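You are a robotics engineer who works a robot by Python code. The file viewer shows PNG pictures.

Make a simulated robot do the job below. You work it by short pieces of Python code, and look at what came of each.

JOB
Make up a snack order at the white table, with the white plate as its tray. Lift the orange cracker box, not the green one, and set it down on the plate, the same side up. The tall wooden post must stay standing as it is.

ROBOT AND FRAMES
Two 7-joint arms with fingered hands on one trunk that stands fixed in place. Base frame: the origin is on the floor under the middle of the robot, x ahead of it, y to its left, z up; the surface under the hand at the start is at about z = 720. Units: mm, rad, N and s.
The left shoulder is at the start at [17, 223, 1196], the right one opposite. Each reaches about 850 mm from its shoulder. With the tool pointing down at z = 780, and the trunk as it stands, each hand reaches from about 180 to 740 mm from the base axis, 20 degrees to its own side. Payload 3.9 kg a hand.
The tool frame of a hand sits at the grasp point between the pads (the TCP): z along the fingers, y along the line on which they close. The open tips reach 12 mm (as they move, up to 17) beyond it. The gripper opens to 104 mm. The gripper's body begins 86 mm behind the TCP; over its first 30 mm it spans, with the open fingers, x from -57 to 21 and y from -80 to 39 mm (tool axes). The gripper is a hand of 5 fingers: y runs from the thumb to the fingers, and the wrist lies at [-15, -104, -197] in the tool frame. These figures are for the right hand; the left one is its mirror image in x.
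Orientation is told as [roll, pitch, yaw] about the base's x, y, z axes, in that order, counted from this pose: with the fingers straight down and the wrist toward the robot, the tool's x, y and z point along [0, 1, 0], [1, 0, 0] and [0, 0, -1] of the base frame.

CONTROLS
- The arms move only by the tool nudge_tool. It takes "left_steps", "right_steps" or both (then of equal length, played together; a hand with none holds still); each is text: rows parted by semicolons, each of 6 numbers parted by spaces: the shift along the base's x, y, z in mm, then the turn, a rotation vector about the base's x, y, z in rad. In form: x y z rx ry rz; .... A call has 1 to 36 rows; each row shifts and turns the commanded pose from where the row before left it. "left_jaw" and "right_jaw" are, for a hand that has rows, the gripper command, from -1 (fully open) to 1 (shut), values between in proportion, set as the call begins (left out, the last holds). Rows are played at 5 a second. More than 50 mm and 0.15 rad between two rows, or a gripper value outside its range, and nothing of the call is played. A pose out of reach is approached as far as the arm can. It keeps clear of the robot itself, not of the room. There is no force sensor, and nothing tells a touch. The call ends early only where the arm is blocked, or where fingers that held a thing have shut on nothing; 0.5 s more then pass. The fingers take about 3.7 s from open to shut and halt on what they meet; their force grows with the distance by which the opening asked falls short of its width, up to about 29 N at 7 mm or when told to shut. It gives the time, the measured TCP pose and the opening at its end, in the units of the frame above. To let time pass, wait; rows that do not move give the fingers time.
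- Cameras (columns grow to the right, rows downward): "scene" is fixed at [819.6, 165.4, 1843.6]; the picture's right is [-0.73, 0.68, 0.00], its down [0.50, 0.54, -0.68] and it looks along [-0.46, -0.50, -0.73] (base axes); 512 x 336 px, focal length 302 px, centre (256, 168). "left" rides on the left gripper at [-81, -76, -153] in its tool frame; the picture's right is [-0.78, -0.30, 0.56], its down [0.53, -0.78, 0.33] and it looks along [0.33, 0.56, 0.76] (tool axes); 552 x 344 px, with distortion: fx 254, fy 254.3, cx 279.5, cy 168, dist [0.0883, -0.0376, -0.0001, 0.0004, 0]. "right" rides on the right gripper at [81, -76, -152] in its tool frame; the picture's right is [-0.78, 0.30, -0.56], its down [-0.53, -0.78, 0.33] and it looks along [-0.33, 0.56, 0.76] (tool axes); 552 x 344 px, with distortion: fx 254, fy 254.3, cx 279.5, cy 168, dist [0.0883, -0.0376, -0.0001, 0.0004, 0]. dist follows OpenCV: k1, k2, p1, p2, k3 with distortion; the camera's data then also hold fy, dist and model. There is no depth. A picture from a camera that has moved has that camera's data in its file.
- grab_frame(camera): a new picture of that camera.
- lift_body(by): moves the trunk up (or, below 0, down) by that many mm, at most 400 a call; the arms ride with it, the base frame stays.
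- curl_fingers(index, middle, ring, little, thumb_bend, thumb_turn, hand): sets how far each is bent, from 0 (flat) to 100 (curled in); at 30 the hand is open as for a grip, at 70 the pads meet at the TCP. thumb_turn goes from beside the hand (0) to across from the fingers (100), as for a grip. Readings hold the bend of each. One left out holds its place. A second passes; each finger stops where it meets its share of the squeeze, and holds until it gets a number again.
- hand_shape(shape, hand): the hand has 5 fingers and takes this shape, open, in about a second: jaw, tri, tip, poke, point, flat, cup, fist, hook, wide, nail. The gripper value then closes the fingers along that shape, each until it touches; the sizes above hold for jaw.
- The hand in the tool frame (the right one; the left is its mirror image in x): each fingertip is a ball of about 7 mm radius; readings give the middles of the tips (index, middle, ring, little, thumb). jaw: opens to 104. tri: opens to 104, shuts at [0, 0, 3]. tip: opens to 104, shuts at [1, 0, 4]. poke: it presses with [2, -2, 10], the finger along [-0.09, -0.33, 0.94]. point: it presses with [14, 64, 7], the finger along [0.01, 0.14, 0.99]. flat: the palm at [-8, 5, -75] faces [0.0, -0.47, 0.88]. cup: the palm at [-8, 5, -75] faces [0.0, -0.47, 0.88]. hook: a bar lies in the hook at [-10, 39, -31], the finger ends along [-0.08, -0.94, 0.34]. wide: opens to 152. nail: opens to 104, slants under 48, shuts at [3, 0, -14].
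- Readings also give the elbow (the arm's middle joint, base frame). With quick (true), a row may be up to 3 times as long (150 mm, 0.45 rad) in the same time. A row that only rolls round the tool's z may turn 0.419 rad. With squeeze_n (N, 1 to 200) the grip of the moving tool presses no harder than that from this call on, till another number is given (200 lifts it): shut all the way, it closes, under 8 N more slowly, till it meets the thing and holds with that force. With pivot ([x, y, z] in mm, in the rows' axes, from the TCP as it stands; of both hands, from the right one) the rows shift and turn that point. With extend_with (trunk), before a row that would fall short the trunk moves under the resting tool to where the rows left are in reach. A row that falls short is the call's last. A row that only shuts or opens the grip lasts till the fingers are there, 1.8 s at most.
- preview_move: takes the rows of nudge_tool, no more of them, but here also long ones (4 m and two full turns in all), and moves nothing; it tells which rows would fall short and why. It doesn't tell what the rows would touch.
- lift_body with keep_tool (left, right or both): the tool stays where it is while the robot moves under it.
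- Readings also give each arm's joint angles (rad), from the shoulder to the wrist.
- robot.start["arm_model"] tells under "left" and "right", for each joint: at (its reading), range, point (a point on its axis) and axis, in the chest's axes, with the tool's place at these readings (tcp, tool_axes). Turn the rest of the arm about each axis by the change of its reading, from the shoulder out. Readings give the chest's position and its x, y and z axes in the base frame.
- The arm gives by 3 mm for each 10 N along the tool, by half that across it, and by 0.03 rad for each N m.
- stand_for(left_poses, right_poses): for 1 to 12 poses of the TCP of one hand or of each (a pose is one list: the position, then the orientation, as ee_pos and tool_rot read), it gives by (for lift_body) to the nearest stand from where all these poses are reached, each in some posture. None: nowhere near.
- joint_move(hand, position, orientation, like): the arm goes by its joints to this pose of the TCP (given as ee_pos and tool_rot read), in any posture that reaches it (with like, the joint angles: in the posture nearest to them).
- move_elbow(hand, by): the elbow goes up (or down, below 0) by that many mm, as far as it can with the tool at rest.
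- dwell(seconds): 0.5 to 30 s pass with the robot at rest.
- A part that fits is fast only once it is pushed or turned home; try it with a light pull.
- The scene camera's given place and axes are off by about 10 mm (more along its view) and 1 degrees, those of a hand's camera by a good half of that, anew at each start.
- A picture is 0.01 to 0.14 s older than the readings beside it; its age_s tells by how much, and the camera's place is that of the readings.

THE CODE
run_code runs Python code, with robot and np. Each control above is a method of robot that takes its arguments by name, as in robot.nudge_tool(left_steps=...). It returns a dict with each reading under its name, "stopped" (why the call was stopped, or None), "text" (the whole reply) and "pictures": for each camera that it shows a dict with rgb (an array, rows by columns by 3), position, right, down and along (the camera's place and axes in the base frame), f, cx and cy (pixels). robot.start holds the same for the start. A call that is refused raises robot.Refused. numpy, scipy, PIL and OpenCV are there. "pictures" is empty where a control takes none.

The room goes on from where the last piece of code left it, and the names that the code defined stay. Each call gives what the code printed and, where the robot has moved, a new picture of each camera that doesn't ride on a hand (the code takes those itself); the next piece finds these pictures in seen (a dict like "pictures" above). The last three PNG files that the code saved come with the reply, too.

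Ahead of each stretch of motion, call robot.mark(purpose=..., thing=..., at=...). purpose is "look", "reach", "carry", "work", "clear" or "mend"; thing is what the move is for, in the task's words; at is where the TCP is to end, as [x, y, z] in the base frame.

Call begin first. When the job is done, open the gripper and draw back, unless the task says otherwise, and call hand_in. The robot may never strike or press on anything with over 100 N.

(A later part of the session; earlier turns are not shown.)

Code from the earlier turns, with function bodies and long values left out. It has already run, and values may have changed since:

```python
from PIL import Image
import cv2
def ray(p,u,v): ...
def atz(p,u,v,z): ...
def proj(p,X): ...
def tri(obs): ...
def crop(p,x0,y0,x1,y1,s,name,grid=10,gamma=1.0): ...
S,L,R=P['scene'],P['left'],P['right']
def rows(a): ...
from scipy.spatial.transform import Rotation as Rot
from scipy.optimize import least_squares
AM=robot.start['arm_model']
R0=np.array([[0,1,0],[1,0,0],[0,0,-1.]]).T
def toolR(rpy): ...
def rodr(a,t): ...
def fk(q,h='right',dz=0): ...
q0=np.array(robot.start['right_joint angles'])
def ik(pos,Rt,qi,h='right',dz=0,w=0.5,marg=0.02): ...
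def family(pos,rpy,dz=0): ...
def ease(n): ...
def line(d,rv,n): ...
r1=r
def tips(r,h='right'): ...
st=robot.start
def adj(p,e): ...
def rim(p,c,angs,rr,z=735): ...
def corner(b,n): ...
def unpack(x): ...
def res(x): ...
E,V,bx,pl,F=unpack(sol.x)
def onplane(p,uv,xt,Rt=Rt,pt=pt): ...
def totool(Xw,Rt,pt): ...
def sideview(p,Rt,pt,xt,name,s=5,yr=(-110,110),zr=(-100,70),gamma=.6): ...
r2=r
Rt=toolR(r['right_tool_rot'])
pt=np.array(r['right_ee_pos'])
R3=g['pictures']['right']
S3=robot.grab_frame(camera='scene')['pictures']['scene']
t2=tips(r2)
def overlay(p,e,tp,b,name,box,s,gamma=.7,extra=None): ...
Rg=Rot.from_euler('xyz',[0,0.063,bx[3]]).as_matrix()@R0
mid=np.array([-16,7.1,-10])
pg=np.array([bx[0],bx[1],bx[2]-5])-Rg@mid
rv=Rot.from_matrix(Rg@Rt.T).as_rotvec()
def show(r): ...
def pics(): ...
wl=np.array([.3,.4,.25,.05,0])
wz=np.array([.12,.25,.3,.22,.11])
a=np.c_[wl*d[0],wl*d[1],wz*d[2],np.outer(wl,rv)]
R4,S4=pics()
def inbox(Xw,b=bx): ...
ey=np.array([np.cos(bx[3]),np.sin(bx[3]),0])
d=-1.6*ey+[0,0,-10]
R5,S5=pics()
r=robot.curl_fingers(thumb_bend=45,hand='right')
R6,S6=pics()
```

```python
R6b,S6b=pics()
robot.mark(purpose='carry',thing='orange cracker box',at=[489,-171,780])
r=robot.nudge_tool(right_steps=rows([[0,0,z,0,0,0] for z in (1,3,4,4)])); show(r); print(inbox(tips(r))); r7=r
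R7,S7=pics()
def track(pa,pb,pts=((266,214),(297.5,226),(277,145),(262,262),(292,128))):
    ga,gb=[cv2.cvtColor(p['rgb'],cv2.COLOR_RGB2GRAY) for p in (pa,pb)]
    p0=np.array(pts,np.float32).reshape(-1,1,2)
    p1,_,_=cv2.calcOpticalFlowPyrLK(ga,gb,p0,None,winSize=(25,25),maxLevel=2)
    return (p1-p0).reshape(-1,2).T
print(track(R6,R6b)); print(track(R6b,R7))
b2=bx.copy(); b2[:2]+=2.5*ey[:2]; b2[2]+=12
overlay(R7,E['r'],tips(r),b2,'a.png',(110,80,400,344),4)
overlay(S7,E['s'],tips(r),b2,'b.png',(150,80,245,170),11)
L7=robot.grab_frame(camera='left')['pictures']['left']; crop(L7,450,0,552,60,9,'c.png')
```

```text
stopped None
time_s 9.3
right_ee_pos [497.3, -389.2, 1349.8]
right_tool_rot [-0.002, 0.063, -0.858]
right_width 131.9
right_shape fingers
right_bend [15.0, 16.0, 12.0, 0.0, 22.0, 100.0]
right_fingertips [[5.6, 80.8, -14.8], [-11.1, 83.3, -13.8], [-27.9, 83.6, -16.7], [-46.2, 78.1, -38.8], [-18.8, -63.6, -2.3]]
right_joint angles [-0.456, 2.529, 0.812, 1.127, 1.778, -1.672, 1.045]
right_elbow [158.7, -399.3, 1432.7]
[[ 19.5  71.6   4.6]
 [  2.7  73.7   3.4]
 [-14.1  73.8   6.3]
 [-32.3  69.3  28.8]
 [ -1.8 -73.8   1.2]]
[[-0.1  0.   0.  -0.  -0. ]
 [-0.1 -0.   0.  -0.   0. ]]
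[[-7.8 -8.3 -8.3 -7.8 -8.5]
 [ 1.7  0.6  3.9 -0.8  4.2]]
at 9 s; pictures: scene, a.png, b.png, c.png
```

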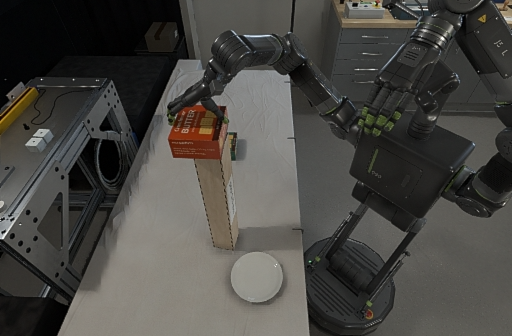

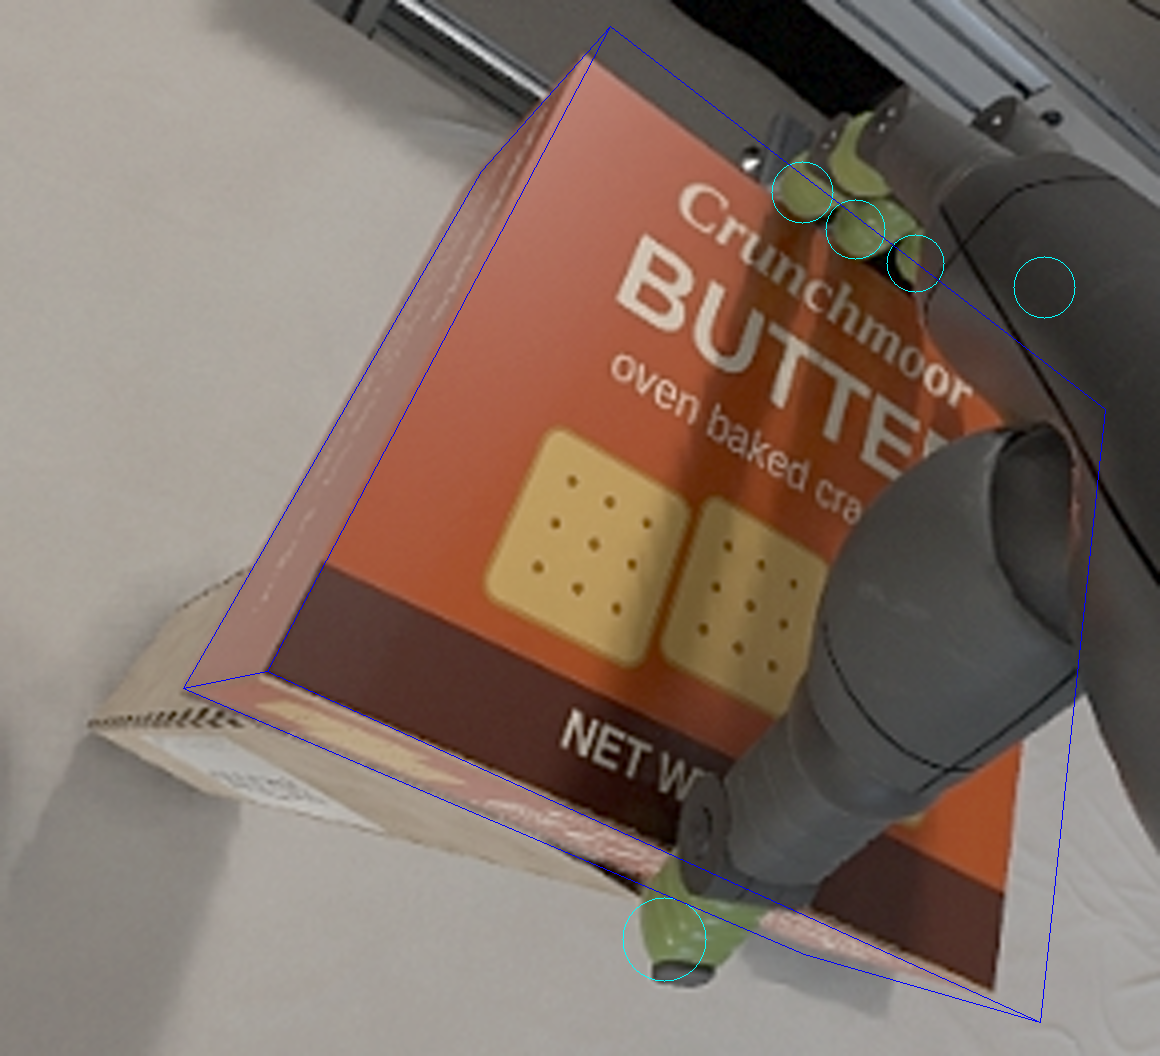

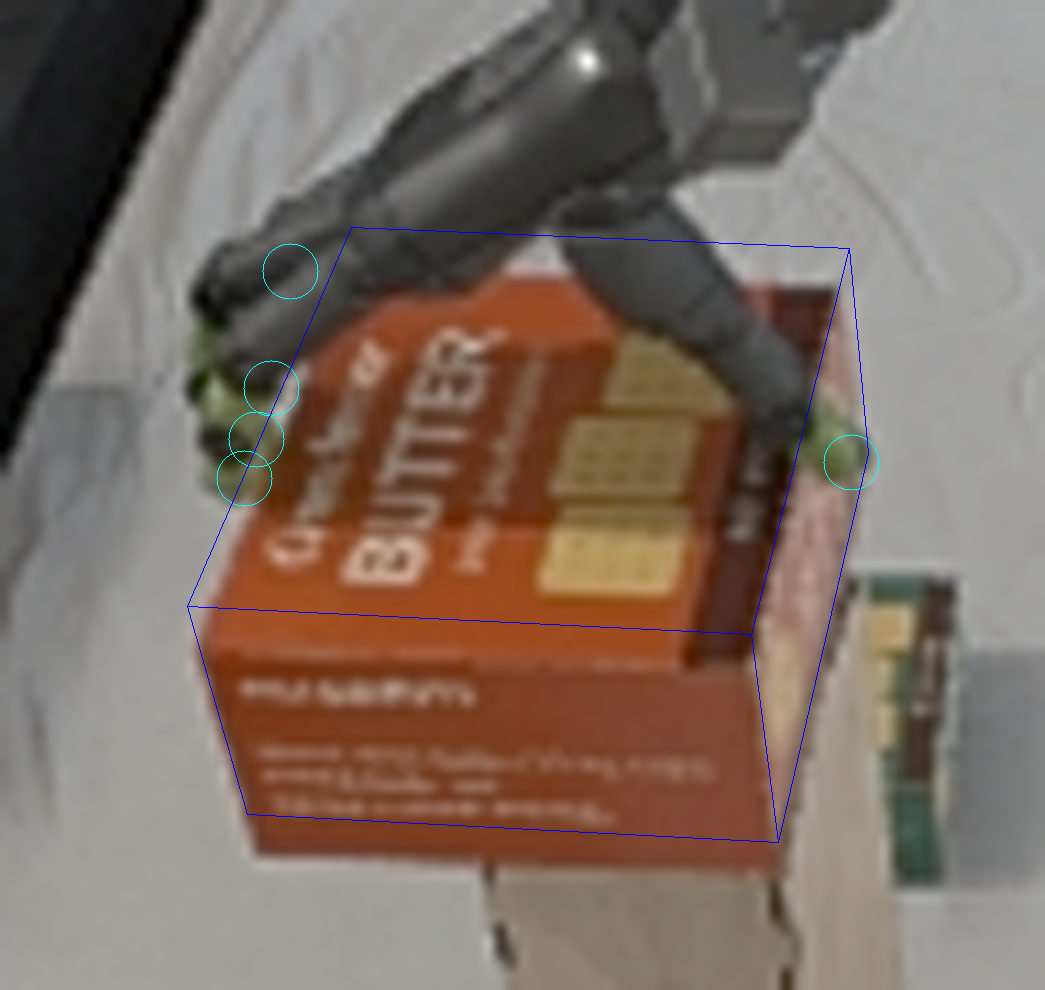

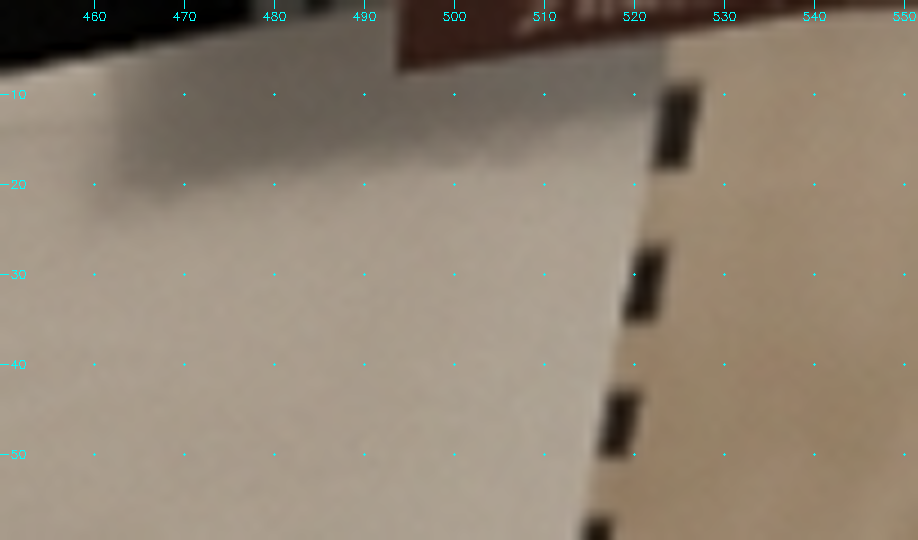

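```python
R8,S8=pics(); L8=robot.grab_frame(camera='left')['pictures']['left']
print(track(R7,R8)); print(r7['text'])
ims=[cv2.resize((255*(p['rgb'][90:260,155:250]/255.)**.7).astype(np.uint8),None,fx=6,fy=6,interpolation=cv2.INTER_CUBIC) for p in (S5,S6,S8)]
Image.fromarray(np.hstack(ims)).save('a.png')
crop(R8,130,80,400,344,4,'b.png',gamma=.7)
crop(S8,155,90,245,175,12,'c.png',gamma=.7)
```

```text
[[ 1.3  0.7  0.5  1.6  0.3]
 [-0.8 -1.3 -0.7 -1.2 -0.4]]
time_s: 9.3
left_ee_pos: [301.4, -15.8, 1494.3]
left_tool_rot: [0.002, 0.002, 0.003]
left_width: 103.4
left_shape: jaw
left_bend: [30.0, 30.0, 30.0, 30.0, 30.0, 97.0]
left_fingertips: [[-5.8, 58.2, 2.7], [10.0, 58.8, 4.3], [27.7, 60.1, 0.1], [43.1, 56.8, -19.5], [-0.5, -58.7, 2.1]]
left_joint angles: [2.721, 0.07, -1.368, 0.995, 1.876, -2.012, 1.044]
left_elbow: [157.8, 227.4, 1490.0]
right_ee_pos: [497.3, -389.2, 1349.8]
right_tool_rot: [-0.002, 0.063, -0.858]
right_width: 131.9
right_shape: fingers
right_bend: [15.0, 16.0, 12.0, 0.0, 22.0, 100.0]
right_fingertips: [[5.6, 80.8, -14.8], [-11.1, 83.3, -13.8], [-27.9, 83.6, -16.7], [-46.2, 78.1, -38.8], [-18.8, -63.6, -2.3]]
right_joint angles: [-0.456, 2.529, 0.812, 1.127, 1.778, -1.672, 1.045]
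right_elbow: [158.7, -399.3, 1432.7]
right joints allow a turn about the tool's z of: [0.349, -1.745]
trunk travel left (down, up): [-311.0, 81.0]
chest position: [-22.5, -1.6, 1194.7]
chest axes: [[0.9997, 0.0, -0.0254], [0.0, 1.0, 0.0013], [0.0254, -0.0013, 0.9997]]
at 9 s; pictures: a.png, b.png, c.png
```

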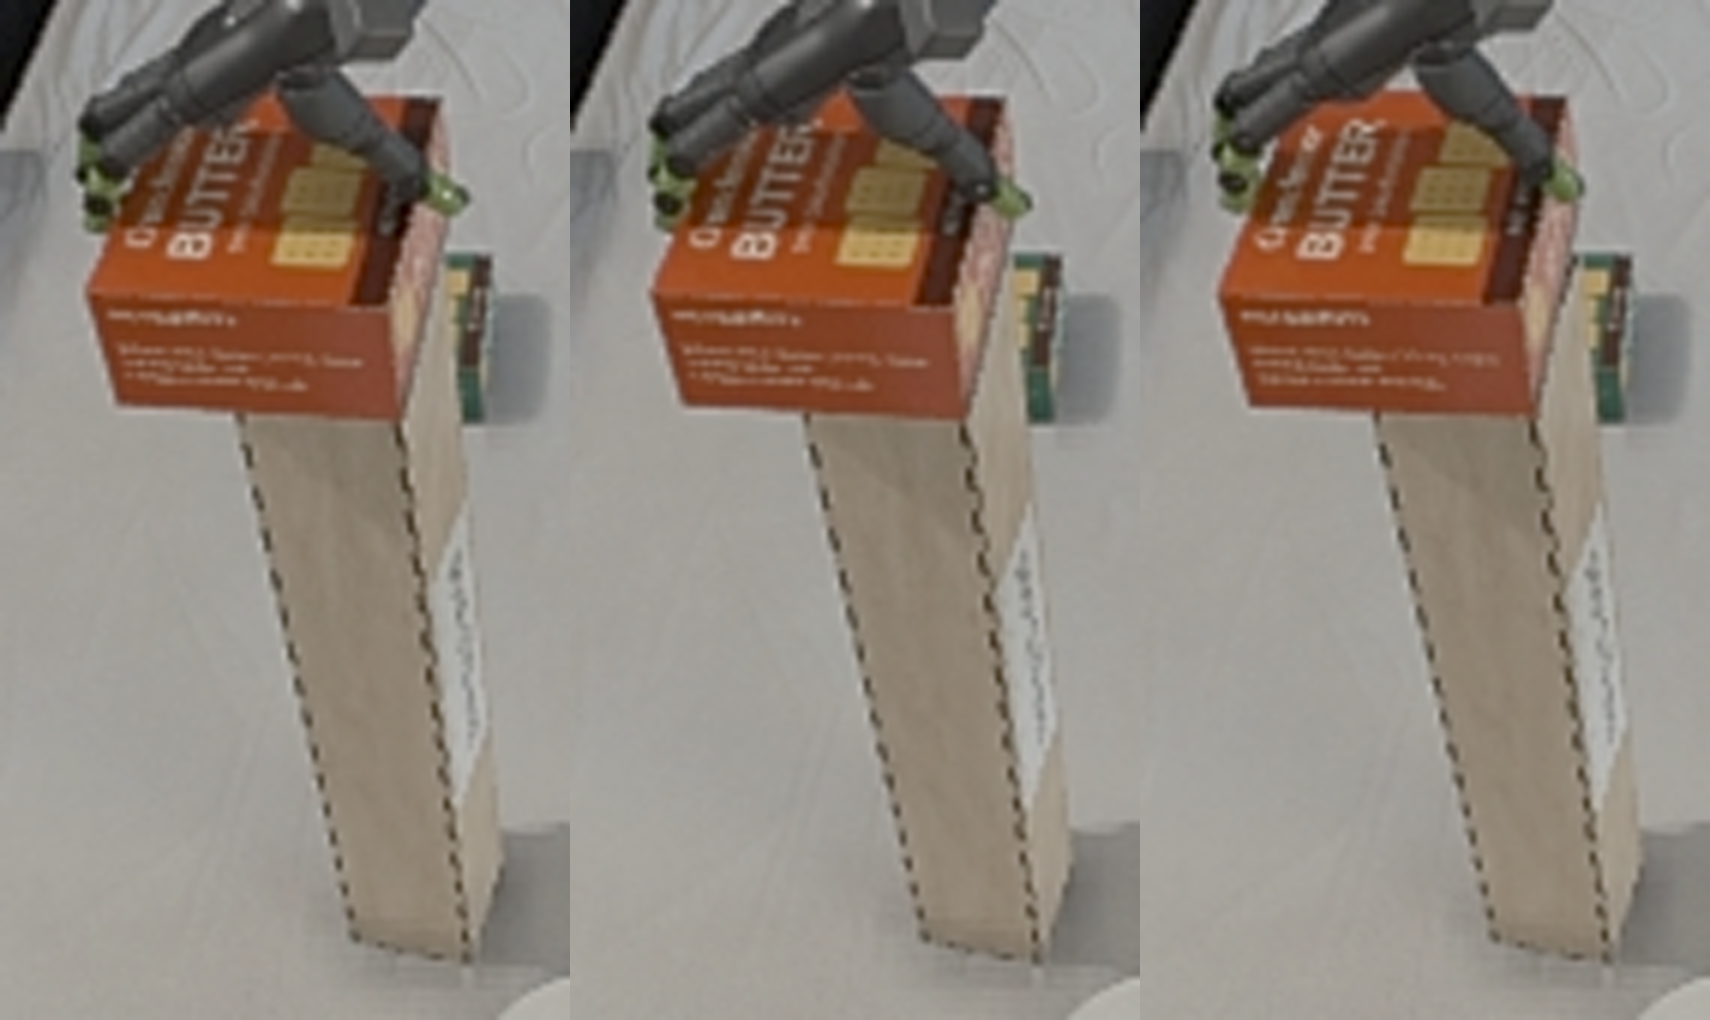

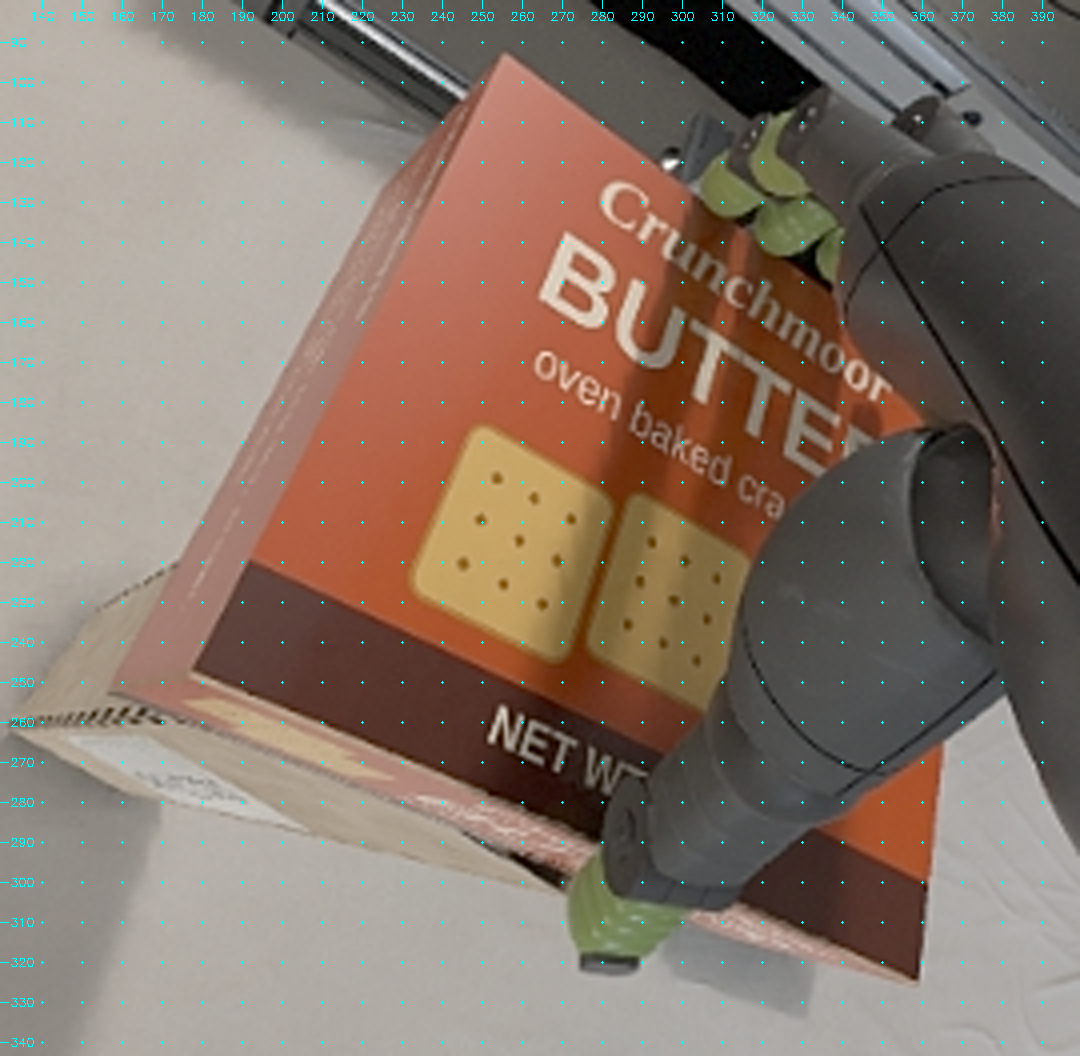

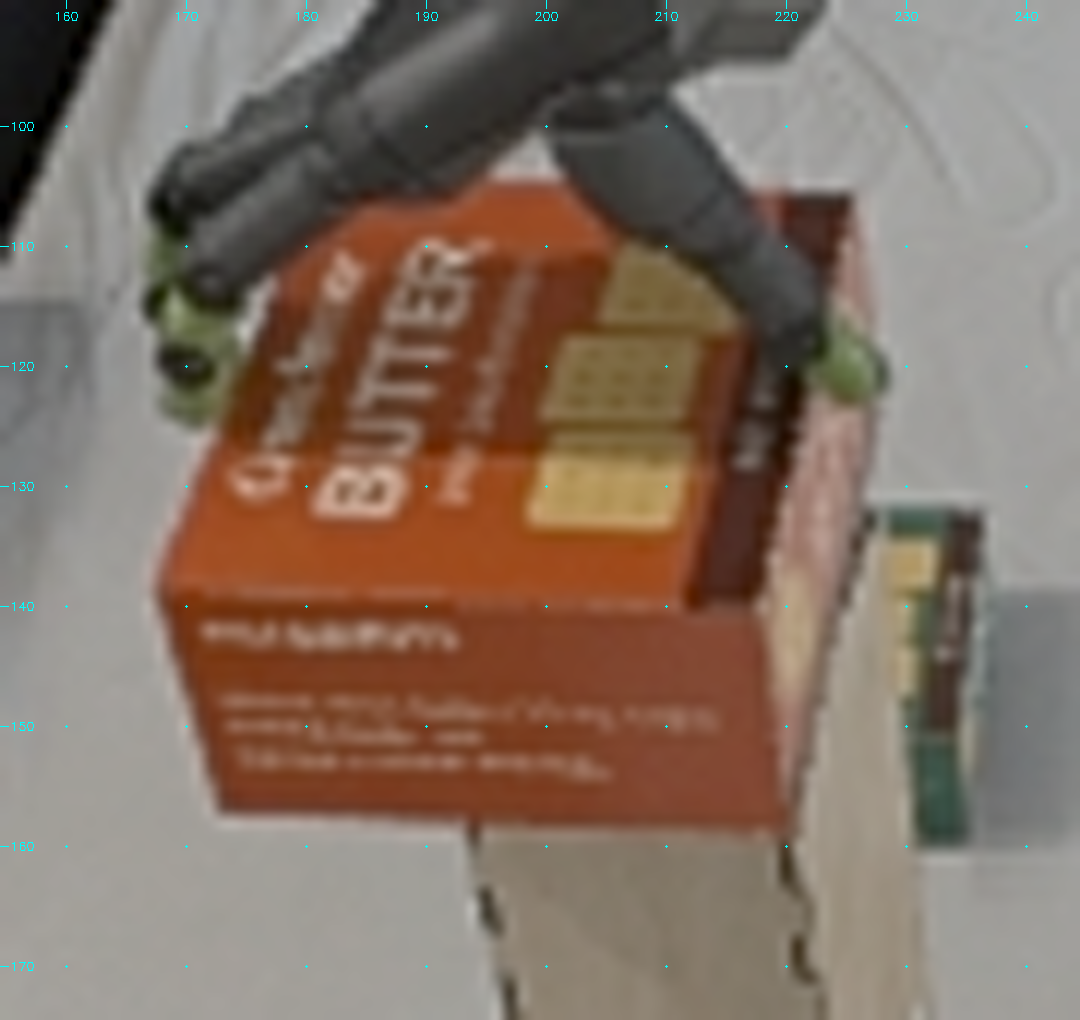

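```python
np.set_printoptions(precision=2)
def trk(pa,pb,pts,w):
    ga,gb=[cv2.resize(cv2.cvtColor(p['rgb'],cv2.COLOR_RGB2GRAY),None,fx=3,fy=3,interpolation=cv2.INTER_CUBIC) for p in (pa,pb)]
    p0=(np.array(pts,np.float32).reshape(-1,1,2)+.5)*3-.5
    p1,_,_=cv2.calcOpticalFlowPyrLK(ga,gb,p0,None,winSize=(w*3,w*3),maxLevel=2)
    return ((p1-p0)/3).reshape(-1,2)
for n,s in [('S3',S3),('S4',S4),('S5',S5),('S6',S6),('S7',S7),('S8',S8)]:
    print(n,trk(S,s,[(170,139),(174,156),(216,139),(220,158),(197,174),(222,168),(213,244)],9).ravel())
ims=[cv2.resize((255*(p['rgb'][250:344,255:345]/255.)**.55).astype(np.uint8),None,fx=5,fy=5,interpolation=cv2.INTER_CUBIC) for p in (R3,R4,R5,R6,R7,R8)]
def grid(im):
    im=im.copy(); im[::50,::2]=(0,255,255); im[::2,::50]=(0,255,255); return im
ims=[grid(i) for i in ims]
Image.fromarray(np.vstack([np.hstack(ims[:3]),np.hstack(ims[3:])])).save('a.png')
ims=[grid(cv2.resize((255*(p['rgb'][98:156,295:350]/255.)**.55).astype(np.uint8),None,fx=8,fy=8,interpolation=cv2.INTER_CUBIC)) for p in (R3,R4,R5,R6,R7,R8)]
Image.fromarray(np.vstack([np.hstack(ims[:3]),np.hstack(ims[3:])])).save('b.png')
```

```text
S3 [ 0.   -0.01  0.01  0.    0.02 -0.02  0.01 -0.02  0.   -0.01  0.01 -0.01 -0.01 -0.01]
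S4 [-0.02 -0.    0.01  0.   -0.01  0.01 -0.01 -0.01  0.01 -0.    0.01 -0.03 -0.01 -0.01]
S5 [-0.04 -0.   -0.02 -0.   -0.03 -0.01 -0.01  0.01  0.   -0.02  0.   -0.01  0.    0.  ]
S6 [-0.92  0.12 -0.87  0.02 -0.97  0.01 -0.78 -0.18 -0.53  0.03 -0.48 -0.07 -0.01 -0.  ]
S7 [-1.41  0.16 -1.32  0.21 -1.35 -0.55 -0.88 -0.7  -0.55 -0.06 -0.57 -0.21 -0.06  0.01]
S8 [-1.42  0.15 -1.31  0.21 -1.35 -0.53 -0.88 -0.7  -0.54 -0.05 -0.58 -0.21 -0.06  0.01]
at 9 s; pictures: a.png, b.png
```

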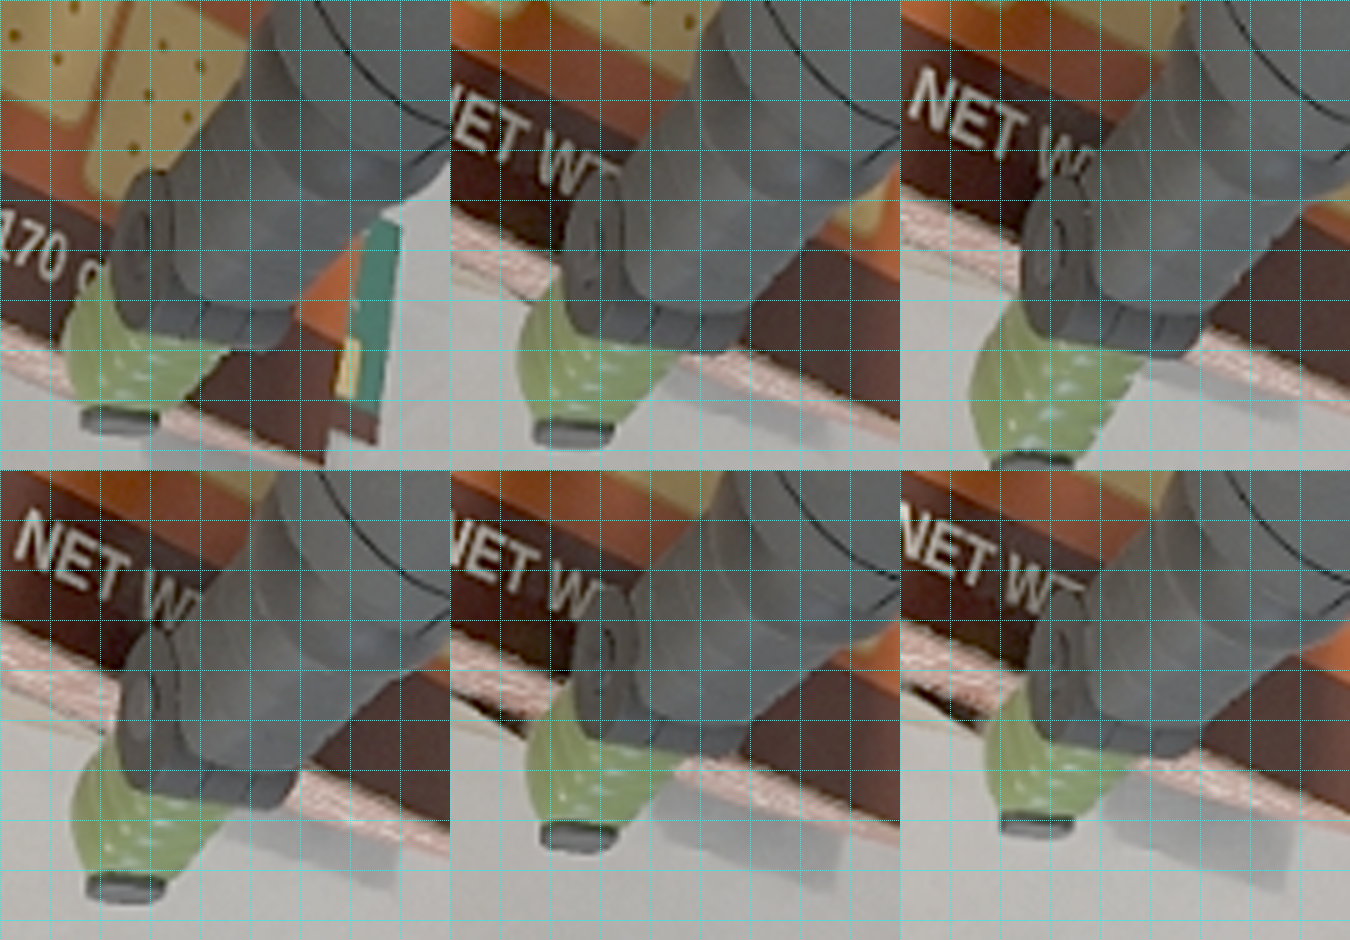

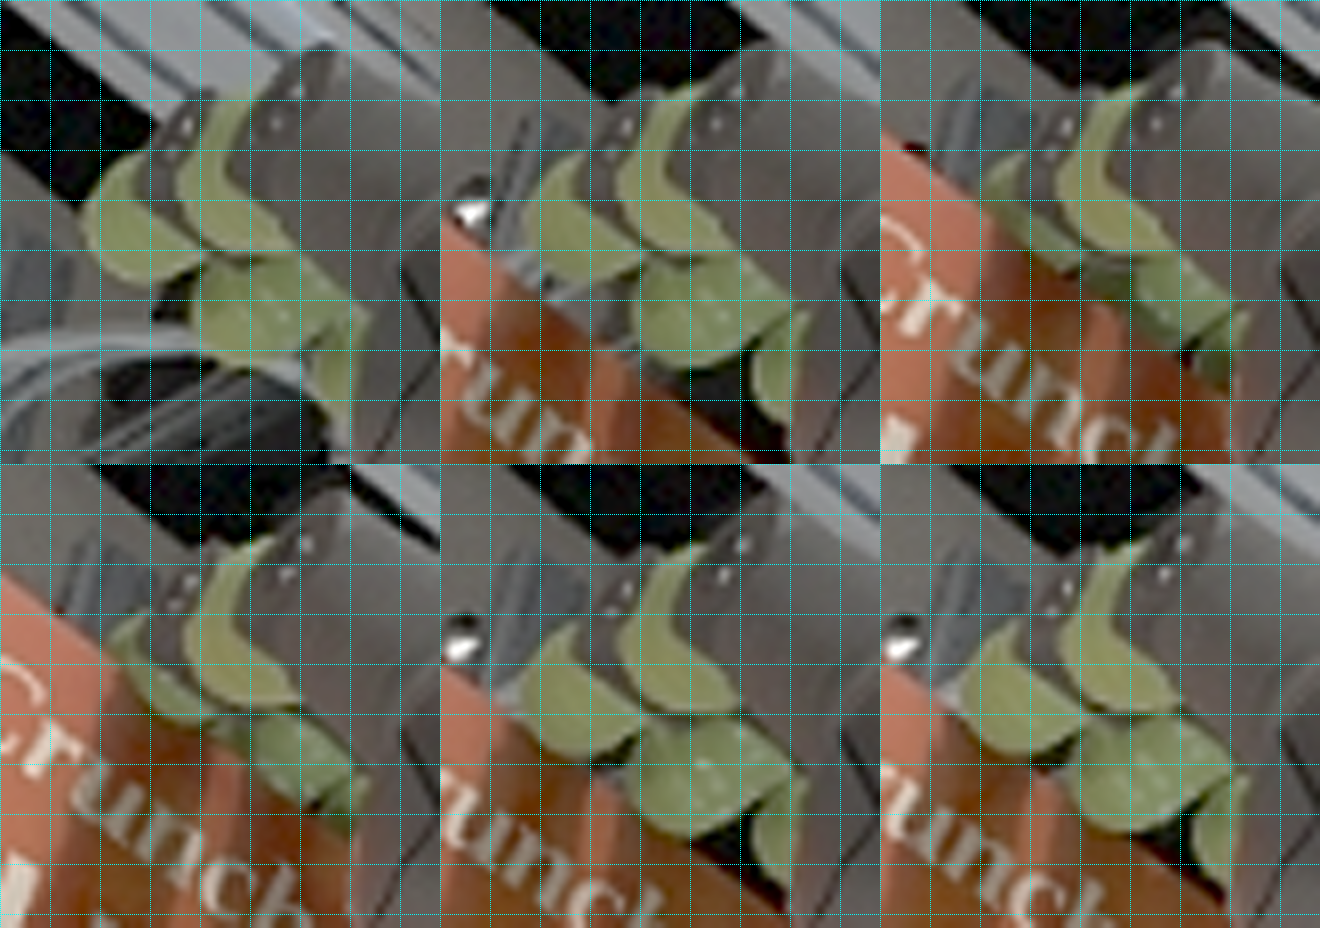

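```python
ez=np.array([0,0,1.])
ut=np.array([0,.882,.471]); nt=np.array([0,-.471,.882]); Tt=np.c_[[1,0,0],ut,nt]
def axes(psi): return np.array([-np.sin(psi),np.cos(psi),0]),np.array([np.cos(psi),np.sin(psi),0])
TIP={'right':np.array([-8,106,-19.]),'left':np.array([8,106,-19.])}
def handpose(h,c,psi,phi,tau,gap,up=8,fw=5):
    ex,ey=axes(psi); w=ex if h=='right' else -ex
    u0=np.cos(phi)*ey-np.sin(phi)*ez
    u=np.cos(tau)*u0+np.sin(tau)*w; n=np.cos(tau)*w-np.sin(tau)*u0
    Rw=np.c_[np.cross(u,n),u,n]@Tt.T
    Rw=Rot.from_matrix(Rw).as_matrix()
    tipw=c-w*(75.5+7+gap)+up*ez+fw*ey
    return tipw-Rw@TIP[h],Rw
def diffs(poses):
    return np.array([np.r_[b[0]-a[0],Rot.from_matrix(b[1]@a[1].T).as_rotvec()] for a,b in zip(poses[:-1],poses[1:])])
def cur(r,h): return np.array(r[h+'_ee_pos']),toolR(r[h+'_tool_rot'])
c0=np.array([494.,-409,1322]); psi0=bx[3]
def keyposes(h,phi,tau,psi1,drop):
    p0=cur(r7,h)
    ks=[p0,(p0[0]+[0,0,40 if h=='right' else 0],p0[1])]
    ks+=[handpose(h,c0+[0,0,40],psi0,phi,tau,40),handpose(h,c0,psi0,phi,tau,0),handpose(h,c0+[0,0,25],psi0,phi,tau,0),
         handpose(h,np.array([495,-298,1347.]),(psi0+psi1)/2,phi,tau,0)]
    ks+=[handpose(h,np.array([496,-186.5,z]),psi1,phi,tau,0) for z in np.linspace(1347,770+drop,4)]
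    return ks
tau=np.radians(12)
for phR in (30,45,60):
  for psi1 in (-0.6,-0.35,-0.1):
    kR=keyposes('right',np.radians(phR),tau,psi1,200); kL=keyposes('left',np.radians(20),tau,psi1,200)
    t=robot.preview_move(right_steps=rows(diffs(kR)),left_steps=rows(diffs(kL)))['text']
    print(phR,psi1,[l[:260] for l in t.split('\n') if 'fingertips' not in l])
```

```text
30 -0.6 ['right hand would fall short: row 7, 8, 9 (row 7: joint 1, 7 at its end (1 is at the shoulder); short by 72.0 mm and 0.0 rad; the last pose is in reach with the trunk moved by 50.0 mm; with extend_with the robot looks for a place from which the rows are in reac']
30 -0.35 ['right hand would fall short: row 8, 9 (row 8: joint 4 at its end (1 is at the shoulder); short by 43.0 mm and 0.0 rad; another posture of the arm reaches the last pose; with extend_with the robot looks for a place from which the rows are in reach)']
30 -0.1 ['left hand would fall short: row 6, 7, 8, 9 (row 6: joint 1 at its end (1 is at the shoulder); short by 19.0 mm and 0.07 rad; another posture of the arm reaches the last pose; with extend_with the robot looks for a place from which the rows are in reach)']
45 -0.6 ['right hand would fall short: row 8, 9 (row 8: joint 2, 7 at its end (1 is at the shoulder); short by 116.0 mm and 0.0 rad; the last pose is in reach with the trunk moved by 50.0 mm; with extend_with the robot looks for a place from which the rows are in reach)']
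45 -0.35 ['right hand would fall short: row 9 (row 9: joint 1, 7 at its end (1 is at the shoulder); short by 11.0 mm and 0.0 rad; another posture of the arm reaches the last pose; with extend_with the robot looks for a place from which the rows are in reach)']
45 -0.1 ['left hand would fall short: row 6, 7, 8, 9 (row 6: joint 1 at its end (1 is at the shoulder); short by 19.0 mm and 0.07 rad; another posture of the arm reaches the last pose; with extend_with the robot looks for a place from which the rows are in reach)']
60 -0.6 ['right hand would fall short: row 9 (row 9: joint 2, 7 at its end (1 is at the shoulder); short by 117.0 mm and 0.017 rad; another posture of the arm reaches the last pose; with extend_with the robot looks for a place from which the rows are in reach)']
60 -0.35 ['every row is in reach']
60 -0.1 ['every row is in reach']
at 9 s; pictures: scene
```

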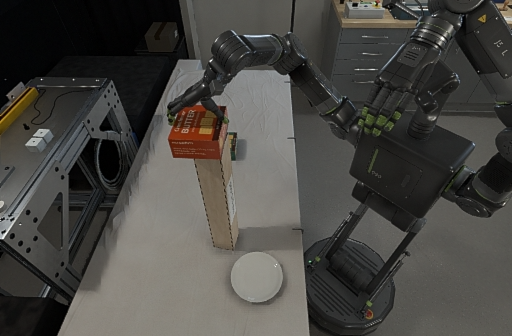

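```python
def ikm(pos,Rt_,qi,h):
    rg=np.array(AM[h]['range']); lo,hi=rg[:,0],rg[:,1]
    qi=np.clip(qi,lo+1e-3,hi-1e-3)
    def f(q):
        p,Rr,_=fk(q,h)
        m=np.minimum(q-lo,hi-q)
        return np.r_[p-pos,300*Rot.from_matrix(Rr@Rt_.T).as_rotvec(),.6*(q-qi),3*np.maximum(0,.45-m)]
    s=least_squares(f,qi,bounds=(lo,hi),max_nfev=40)
    return s.x,np.linalg.norm(s.fun[:6]),np.minimum(s.x-lo,hi-s.x)
def interp(a,b,t): return a[0]+t*(b[0]-a[0]),Rot.from_rotvec(t*Rot.from_matrix(b[1]@a[1].T).as_rotvec()).as_matrix()@a[1]
def follow(ks,h,q,verbose=True):
    out=[]
    for a,b in zip(ks[:-1],ks[1:]):
        for t in (.34,.67,1): q,e,m=ikm(*interp(a,b,t),q,h)
        pts=fk(q,h)[2]; out.append(np.r_[q,e,m.min(),m.argmin()+1,np.round(pts[3]),np.round(pts[5])])
    return np.array(out)
for phR,psi1 in [(50,-.25),(60,-.25),(70,-.25)]:
    print('R',phR,psi1); print(follow(keyposes('right',np.radians(phR),tau,psi1,250),'right',np.array(r7['right_joint angles'])))
for phL,psi1 in [(10,-.25),(22,-.25)]:
    print('L',phL,psi1); print(follow(keyposes('left',np.radians(phL),tau,psi1,250),'left',np.array(r7['left_joint angles'])))
```

```text
R 50 -0.25
[[  -0.54    2.57    1.02    0.93    1.65   -1.81    0.94    0.03    0.      2.    178.   -386.   1428.    426.   -329.   1593.  ]
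 [   0.24    2.03    0.59    1.59    1.94   -1.41    2.45    0.01    0.53    2.     -1.   -510.   1350.    211.   -447.   1558.  ]
 [   0.19    2.02    0.55    1.73    1.89   -1.28    2.56    0.      0.44    7.      8.   -513.   1347.    240.   -420.   1518.  ]
 [   0.16    2.08    0.58    1.64    1.94   -1.3     2.52    0.      0.48    7.     10.   -503.   1364.    240.   -420.   1543.  ]
 [   0.04    2.12    0.72    1.68    2.14   -1.22    2.38    0.      0.45    2.     30.   -495.   1376.    255.   -382.   1543.  ]
 [  -0.28    2.16    1.07    1.65    2.23   -1.2     2.26    0.      0.41    2.     86.   -486.   1378.    291.   -336.   1543.  ]
 [  -0.33    1.96    0.97    1.97    2.03   -1.01    2.36    0.      0.54    4.     76.   -519.   1322.    291.   -336.   1434.  ]
 [  -0.43    1.81    0.83    2.19    1.76   -0.83    2.45    0.01    0.32    4.     70.   -537.   1271.    291.   -336.   1325.  ]
 [  -0.64    1.74    0.68    2.29    1.39   -0.61    2.56    0.01    0.22    4.     71.   -543.   1237.    291.   -336.   1216.  ]]
R 60 -0.25
[[  -0.54    2.57    1.02    0.93    1.65   -1.81    0.94    0.03    0.      2.    178.   -386.   1428.    426.   -329.   1593.  ]
 [   0.14    2.13    0.59    1.38    2.13   -1.48    2.39    0.02    0.43    2.     12.   -493.   1379.    234.   -473.   1584.  ]
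 [   0.1     2.1     0.57    1.53    2.08   -1.35    2.49    0.      0.46    2.     22.   -499.   1370.    264.   -446.   1544.  ]
 [   0.02    2.13    0.69    1.43    2.08   -1.42    2.48    0.      0.44    2.     34.   -494.   1378.    264.   -446.   1569.  ]
 [  -0.19    2.14    0.96    1.47    2.18   -1.41    2.39    0.      0.43    2.     69.   -490.   1377.    285.   -400.   1569.  ]
 [  -0.53    2.22    1.37    1.44    2.21   -1.44    2.32    0.      0.35    2.    133.   -472.   1373.    325.   -345.   1569.  ]
 [  -0.64    2.01    1.32    1.79    2.09   -1.23    2.38    0.      0.52    1.    117.   -511.   1315.    325.   -345.   1460.  ]
 [  -0.71    1.87    1.15    2.03    1.93   -1.      2.4     0.      0.45    1.     99.   -530.   1272.    325.   -345.   1351.  ]
 [  -0.71    1.82    0.81    2.15    1.74   -0.71    2.4     0.      0.36    4.     90.   -536.   1255.    325.   -345.   1242.  ]]
R 70 -0.25
[[  -0.54    2.57    1.02    0.93    1.65   -1.81    0.94    0.03    0.      2.    178.   -386.   1428.    426.   -329.   1593.  ]
 [  -0.04    2.18    0.71    1.14    2.22   -1.62    2.37    0.      0.38    2.     45.   -483.   1392.    261.   -502.   1604.  ]
 [  -0.11    2.12    0.77    1.31    2.15   -1.51    2.48    0.      0.45    2.     56.   -495.   1372.    290.   -475.   1564.  ]
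 [  -0.18    2.16    0.89    1.2     2.13   -1.58    2.47    0.      0.41    2.     69.   -486.   1382.    290.   -475.   1589.  ]
 [  -0.36    2.2     1.13    1.25    2.23   -1.59    2.4     0.      0.37    2.    104.   -476.   1383.    319.   -420.   1589.  ]
 [  -0.59    2.32    1.39    1.21    2.3    -1.59    2.31    0.01    0.24    2.    158.   -448.   1386.    363.   -354.   1589.  ]
 [  -0.71    2.1     1.37    1.6     2.2    -1.37    2.37    0.      0.44    1.    142.   -495.   1327.    363.   -354.   1480.  ]
 [  -0.71    1.97    1.12    1.86    2.13   -1.1     2.34    0.      0.44    1.    119.   -518.   1294.    363.   -354.   1371.  ]
 [  -0.71    1.92    0.8     1.99    2.04   -0.8     2.27    0.      0.44    1.    113.   -525.   1279.    363.   -354.   1262.  ]]
L 10 -0.25
[[   2.84    0.07   -1.61    0.98    2.08   -1.9     0.99    0.01    0.11    6.    124.    225.   1505.    197.     -2.   1692.  ]
 [   1.89   -0.2    -1.24    0.67    2.42   -0.77    0.88    0.02    0.2     2.    319.    140.   1292.    505.    -70.   1407.  ]
 [   1.85   -0.16   -1.36    0.9     2.42   -0.58    0.95    0.01    0.24    2.    326.    152.   1279.    475.    -97.   1367.  ]
 [   1.89   -0.19   -1.33    0.83    2.43   -0.63    0.96    0.01    0.21    2.    320.    143.   1292.    475.    -97.   1392.  ]
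 [   2.34    0.2    -1.9     1.55    2.42   -0.04    1.56    0.      0.44    5.    261.    270.   1409.    387.     -5.   1392.  ]
 [   2.9     0.19   -2.4     1.95    2.63    0.3     1.82    0.04    0.07    1.    117.    271.   1503.    308.     63.   1392.  ]
 [   2.69    0.14   -2.43    2.12    2.79    0.62    1.51    0.03    0.07    5.    180.    257.   1478.    308.     63.   1283.  ]
 [   2.28    0.2    -2.35    2.16    2.82    0.85    1.12    0.03    0.05    5.    277.    276.   1387.    308.     63.   1174.  ]
 [   1.75    0.34   -2.19    2.07    2.67    0.88    0.73    0.02    0.19    5.    330.    316.   1230.    308.     63.   1065.  ]]
L 22 -0.25
[[   2.84    0.07   -1.61    0.98    2.08   -1.9     0.99    0.01    0.11    6.    124.    225.   1505.    197.     -2.   1692.  ]
 [   2.07   -0.4    -1.4     0.2     2.62   -1.09    0.93    6.64    0.      2.    278.     78.   1330.    507.    -77.   1454.  ]
 [   1.97   -0.29   -1.35    0.59    2.43   -0.86    1.08    0.02    0.11    2.    303.    111.   1310.    484.   -107.   1418.  ]
 [   2.02   -0.36   -1.3     0.44    2.43   -0.95    1.06    0.05    0.04    2.    289.     91.   1322.    484.   -107.   1443.  ]
 [   2.29    0.17   -1.73    1.38    2.34   -0.41    1.71    0.      0.52    5.    271.    260.   1399.    398.    -11.   1443.  ]
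 [   2.57    0.41   -1.93    1.79    1.66   -0.35    2.64    0.02    0.36    7.    196.    336.   1445.    321.     60.   1443.  ]
 [   1.56    0.38   -1.05    2.01    0.94   -1.05    2.58    0.      0.43    7.    328.    329.   1194.    321.     60.   1334.  ]
 [   1.25    0.4    -1.1     2.11    0.66   -0.99    2.55    0.      0.4     4.    311.    335.   1099.    321.     60.   1225.  ]
 [   1.      0.44   -1.2     2.08    0.39   -0.82    2.54    0.      0.43    4.    273.    346.   1029.    321.     60.   1116.  ]]
at 9 s; pictures: none, as the robot has not moved
```

```python
def jac(q,h):
    p,Rr,_=fk(q,h); J=np.zeros((6,7))
    for i in range(7):
        dq=q.copy(); dq[i]+=1e-5; p2,R2_,_=fk(dq,h)
        J[:,i]=np.r_[(p2-p)/300,Rot.from_matrix(R2_@Rr.T).as_rotvec()]/1e-5
    return p,Rr,J
def follow2(ks,h,q,n=12):
    rg=np.array(AM[h]['range']); out=[]; q=q.copy()
    for a,b in zip(ks[:-1],ks[1:]):
        smin=9
        for t in np.linspace(0,1,n+1)[1:]:
            pos,Rt_=interp(a,b,t)
            for _ in range(2):
                p,Rr,J=jac(q,h); e=np.r_[(pos-p)/300,Rot.from_matrix(Rt_@Rr.T).as_rotvec()]
                q=np.clip(q+J.T@np.linalg.solve(J@J.T+1e-4*np.eye(6),e),rg[:,0],rg[:,1])
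            smin=min(smin,np.linalg.svd(J)[1][-1])
        pts=fk(q,h)[2]; m=np.minimum(q-rg[:,0],rg[:,1]-q)
        out.append(np.r_[q,smin,m.min(),m.argmin()+1,np.round(pts[3]),np.round(pts[5])])
    return np.array(out)
print(follow2([cur(st,'right'),cur(r1,'right')],'right',q0), r1['right_joint angles'])
for phL,tL,psi1 in [(20,12,-.4),(25,8,-.4),(25,8,-.25),(28,6,-.4)]:
    kL=keyposes('left',np.radians(phL),np.radians(tL),psi1,250); kL[2]=handpose('left',c0+[0,0,10],psi0,np.radians(phL),np.radians(tL),30,fw=-10)
    kR=keyposes('right',np.radians(62),tau,psi1,250)
    print('L',phL,tL,psi1); print(follow2(kL,'left',np.array(r7['left_joint angles'])))
    print(robot.preview_move(right_steps=rows(diffs(kR)),left_steps=rows(diffs(kL)))['text'].split('fingertips')[0])
print(follow2(kR,'right',np.array(r7['right_joint angles'])))
```

```text
[[  -0.33    2.57    0.52    1.07    1.98   -1.52    0.92    0.29    0.      2.    131.   -392.   1451.    411.   -374.   1565.  ]] [-0.429, 2.539, 0.817, 1.07, 1.74, -1.662, 0.962]
L 20 12 -0.4
[[   2.73    0.06   -1.38    0.98    1.88   -2.01    1.04    0.29    0.      6.    153.    223.   1493.    197.     -2.   1692.  ]
 [   1.86   -0.22   -1.09    0.7     2.11   -0.92    1.15    0.18    0.18    2.    320.    135.   1286.    494.    -73.   1419.  ]
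 [   1.86   -0.29   -1.1     0.67    2.1    -0.88    1.15    0.17    0.11    2.    313.    113.   1284.    482.   -105.   1410.  ]
 [   1.93   -0.34   -1.07    0.54    2.13   -0.94    1.12    0.13    0.06    2.    301.     99.   1302.    482.   -105.   1435.  ]
 [   1.97    0.16   -1.31    1.34    1.89   -0.66    1.77    0.17    0.57    2.    320.    258.   1317.    418.     -3.   1435.  ]
 [   2.13    0.5    -1.47    1.73    1.65   -0.59    2.25    0.22    0.75    7.    272.    362.   1348.    357.     84.   1435.  ]
 [   1.97    0.55   -1.58    1.94    1.18   -0.46    2.58    0.17    0.43    7.    287.    378.   1301.    357.     84.   1326.  ]
 [   1.65    0.57   -1.56    2.03    0.73   -0.48    2.73    0.18    0.27    7.    304.    383.   1209.    357.     84.   1217.  ]
 [   1.32    0.56   -1.54    1.99    0.41   -0.44    2.74    0.24    0.26    7.    295.    381.   1116.    357.     84.   1108.  ]]
every row is in reach
left 
L 25 8 -0.4
[[   2.73    0.06   -1.38    0.98    1.88   -2.01    1.04    0.29    0.      6.    153.    223.   1493.    197.     -2.   1692.  ]
 [   1.94   -0.26   -1.14    0.63    2.09   -0.97    1.26    0.16    0.14    2.    308.    122.   1308.    482.    -86.   1443.  ]
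 [   1.95   -0.34   -1.15    0.58    2.08   -0.93    1.27    0.14    0.06    2.    299.     98.   1306.    470.   -117.   1433.  ]
 [   2.02   -0.4    -1.1     0.4     2.11   -1.      1.2     0.09    0.      2.    282.     79.   1323.    471.   -115.   1459.  ]
 [   2.04    0.12   -1.34    1.27    1.88   -0.74    1.88    0.15    0.52    2.    311.    243.   1340.    408.    -19.   1458.  ]
 [   2.19    0.44   -1.47    1.67    1.69   -0.71    2.31    0.25    0.7     7.    269.    345.   1367.    351.     68.   1458.  ]
 [   2.07    0.5    -1.62    1.9     1.29   -0.55    2.62    0.19    0.39    7.    283.    362.   1329.    351.     68.   1349.  ]
 [   1.79    0.51   -1.63    2.01    0.81   -0.56    2.84    0.19    0.16    7.    307.    367.   1250.    351.     68.   1240.  ]
 [   1.47    0.51   -1.64    2.      0.45   -0.55    2.9     0.25    0.11    7.    310.    367.   1155.    351.     68.   1131.  ]]
every row is in reach
left 
L 25 8 -0.25
[[   2.73    0.06   -1.38    0.98    1.88   -2.01    1.04    0.29    0.      6.    153.    223.   1493.    197.     -2.   1692.  ]
 [   1.94   -0.26   -1.14    0.63    2.09   -0.97    1.26    0.16    0.14    2.    308.    122.   1308.    482.    -86.   1443.  ]
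 [   1.95   -0.34   -1.15    0.58    2.08   -0.93    1.27    0.14    0.06    2.    299.     98.   1306.    470.   -117.   1433.  ]
 [   2.02   -0.4    -1.1     0.4     2.11   -1.      1.2     0.09    0.      2.    282.     79.   1323.    471.   -115.   1459.  ]
 [   2.11    0.13   -1.42    1.34    1.8    -0.69    2.06    0.16    0.53    2.    300.    247.   1359.    388.    -26.   1458.  ]
 [   2.34    0.4    -1.59    1.74    1.51   -0.71    2.66    0.24    0.34    7.    246.    333.   1403.    315.     43.   1458.  ]
 [   2.18    0.43   -1.68    1.98    1.04   -0.67    3.      0.23    0.      7.    274.    343.   1360.    315.     43.   1349.  ]
 [   1.71    0.44   -1.53    2.09    0.65   -0.86    3.      0.25    0.      7.    320.    346.   1229.    315.     43.   1240.  ]
 [   1.37    0.44   -1.56    2.08    0.31   -0.84    3.      0.33    0.      7.    315.    346.   1127.    315.     43.   1131.  ]]
every row is in reach
left 
L 28 6 -0.4
[[   2.73    0.06   -1.38    0.98    1.88   -2.01    1.04    0.29    0.      6.    153.    223.   1493.    197.     -2.   1692.  ]
 [   1.99   -0.31   -1.15    0.54    2.09   -1.02    1.29    0.14    0.09    2.    297.    108.   1320.    477.    -94.   1457.  ]
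 [   2.     -0.39   -1.16    0.48    2.08   -0.98    1.29    0.11    0.01    2.    286.     82.   1318.    465.   -126.   1447.  ]
 [   2.08   -0.4    -1.14    0.29    2.14   -1.06    1.22    0.03    0.      2.    274.     79.   1339.    480.    -93.   1480.  ]
 [   2.1     0.09   -1.38    1.22    1.93   -0.79    1.9     0.12    0.49    2.    303.    233.   1355.    405.    -28.   1472.  ]
 [   2.25    0.4    -1.51    1.62    1.76   -0.75    2.31    0.27    0.69    7.    263.    334.   1382.    350.     58.   1472.  ]
 [   2.15    0.46   -1.67    1.86    1.39   -0.56    2.62    0.19    0.38    7.    276.    352.   1351.    350.     58.   1363.  ]
 [   1.9     0.48   -1.71    1.99    0.88   -0.56    2.9     0.19    0.1     7.    305.    357.   1280.    350.     58.   1254.  ]
 [   1.57    0.48   -1.71    2.      0.49   -0.59    2.98    0.24    0.02    7.    317.    357.   1185.    350.     58.   1145.  ]]
left hand would fall short: row 4 (row 4: the arm would meet the robot's body; short by 18.0 mm and 0.0 rad; another posture of the arm reaches the last pose; with extend_with the robot looks for a place from which the rows are in reach)
left 
[[  -0.48    2.57    0.86    0.93    1.77   -1.74    0.93    0.26    0.      2.    166.   -388.   1435.    424.   -349.   1589.  ]
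 [  -0.06    2.05    0.92    1.33    1.99   -1.62    2.45    0.26    0.39    6.     44.   -505.   1359.    239.   -478.   1589.  ]
 [  -0.12    2.02    0.9     1.48    1.96   -1.49    2.54    0.35    0.46    7.     51.   -511.   1346.    269.   -452.   1549.  ]
 [  -0.13    2.08    0.91    1.39    2.     -1.52    2.51    0.35    0.48    2.     56.   -500.   1364.    269.   -452.   1574.  ]
 [  -0.2     2.16    0.99    1.48    2.15   -1.44    2.5     0.35    0.41    2.     72.   -486.   1382.    285.   -388.   1574.  ]
 [  -0.31    2.28    1.08    1.5     2.29   -1.33    2.45    0.37    0.29    2.    101.   -460.   1405.    310.   -320.   1574.  ]
 [  -0.34    2.09    0.98    1.85    2.13   -1.12    2.55    0.37    0.45    7.     91.   -499.   1355.    310.   -320.   1465.  ]
 [  -0.43    1.95    0.85    2.1     1.89   -0.92    2.65    0.33    0.36    7.     88.   -521.   1310.    310.   -320.   1356.  ]
 [  -0.59    1.88    0.69    2.23    1.55   -0.7     2.77    0.24    0.23    7.     94.   -531.   1276.    310.   -320.   1247.  ]]
at 9 s; pictures: scene
```

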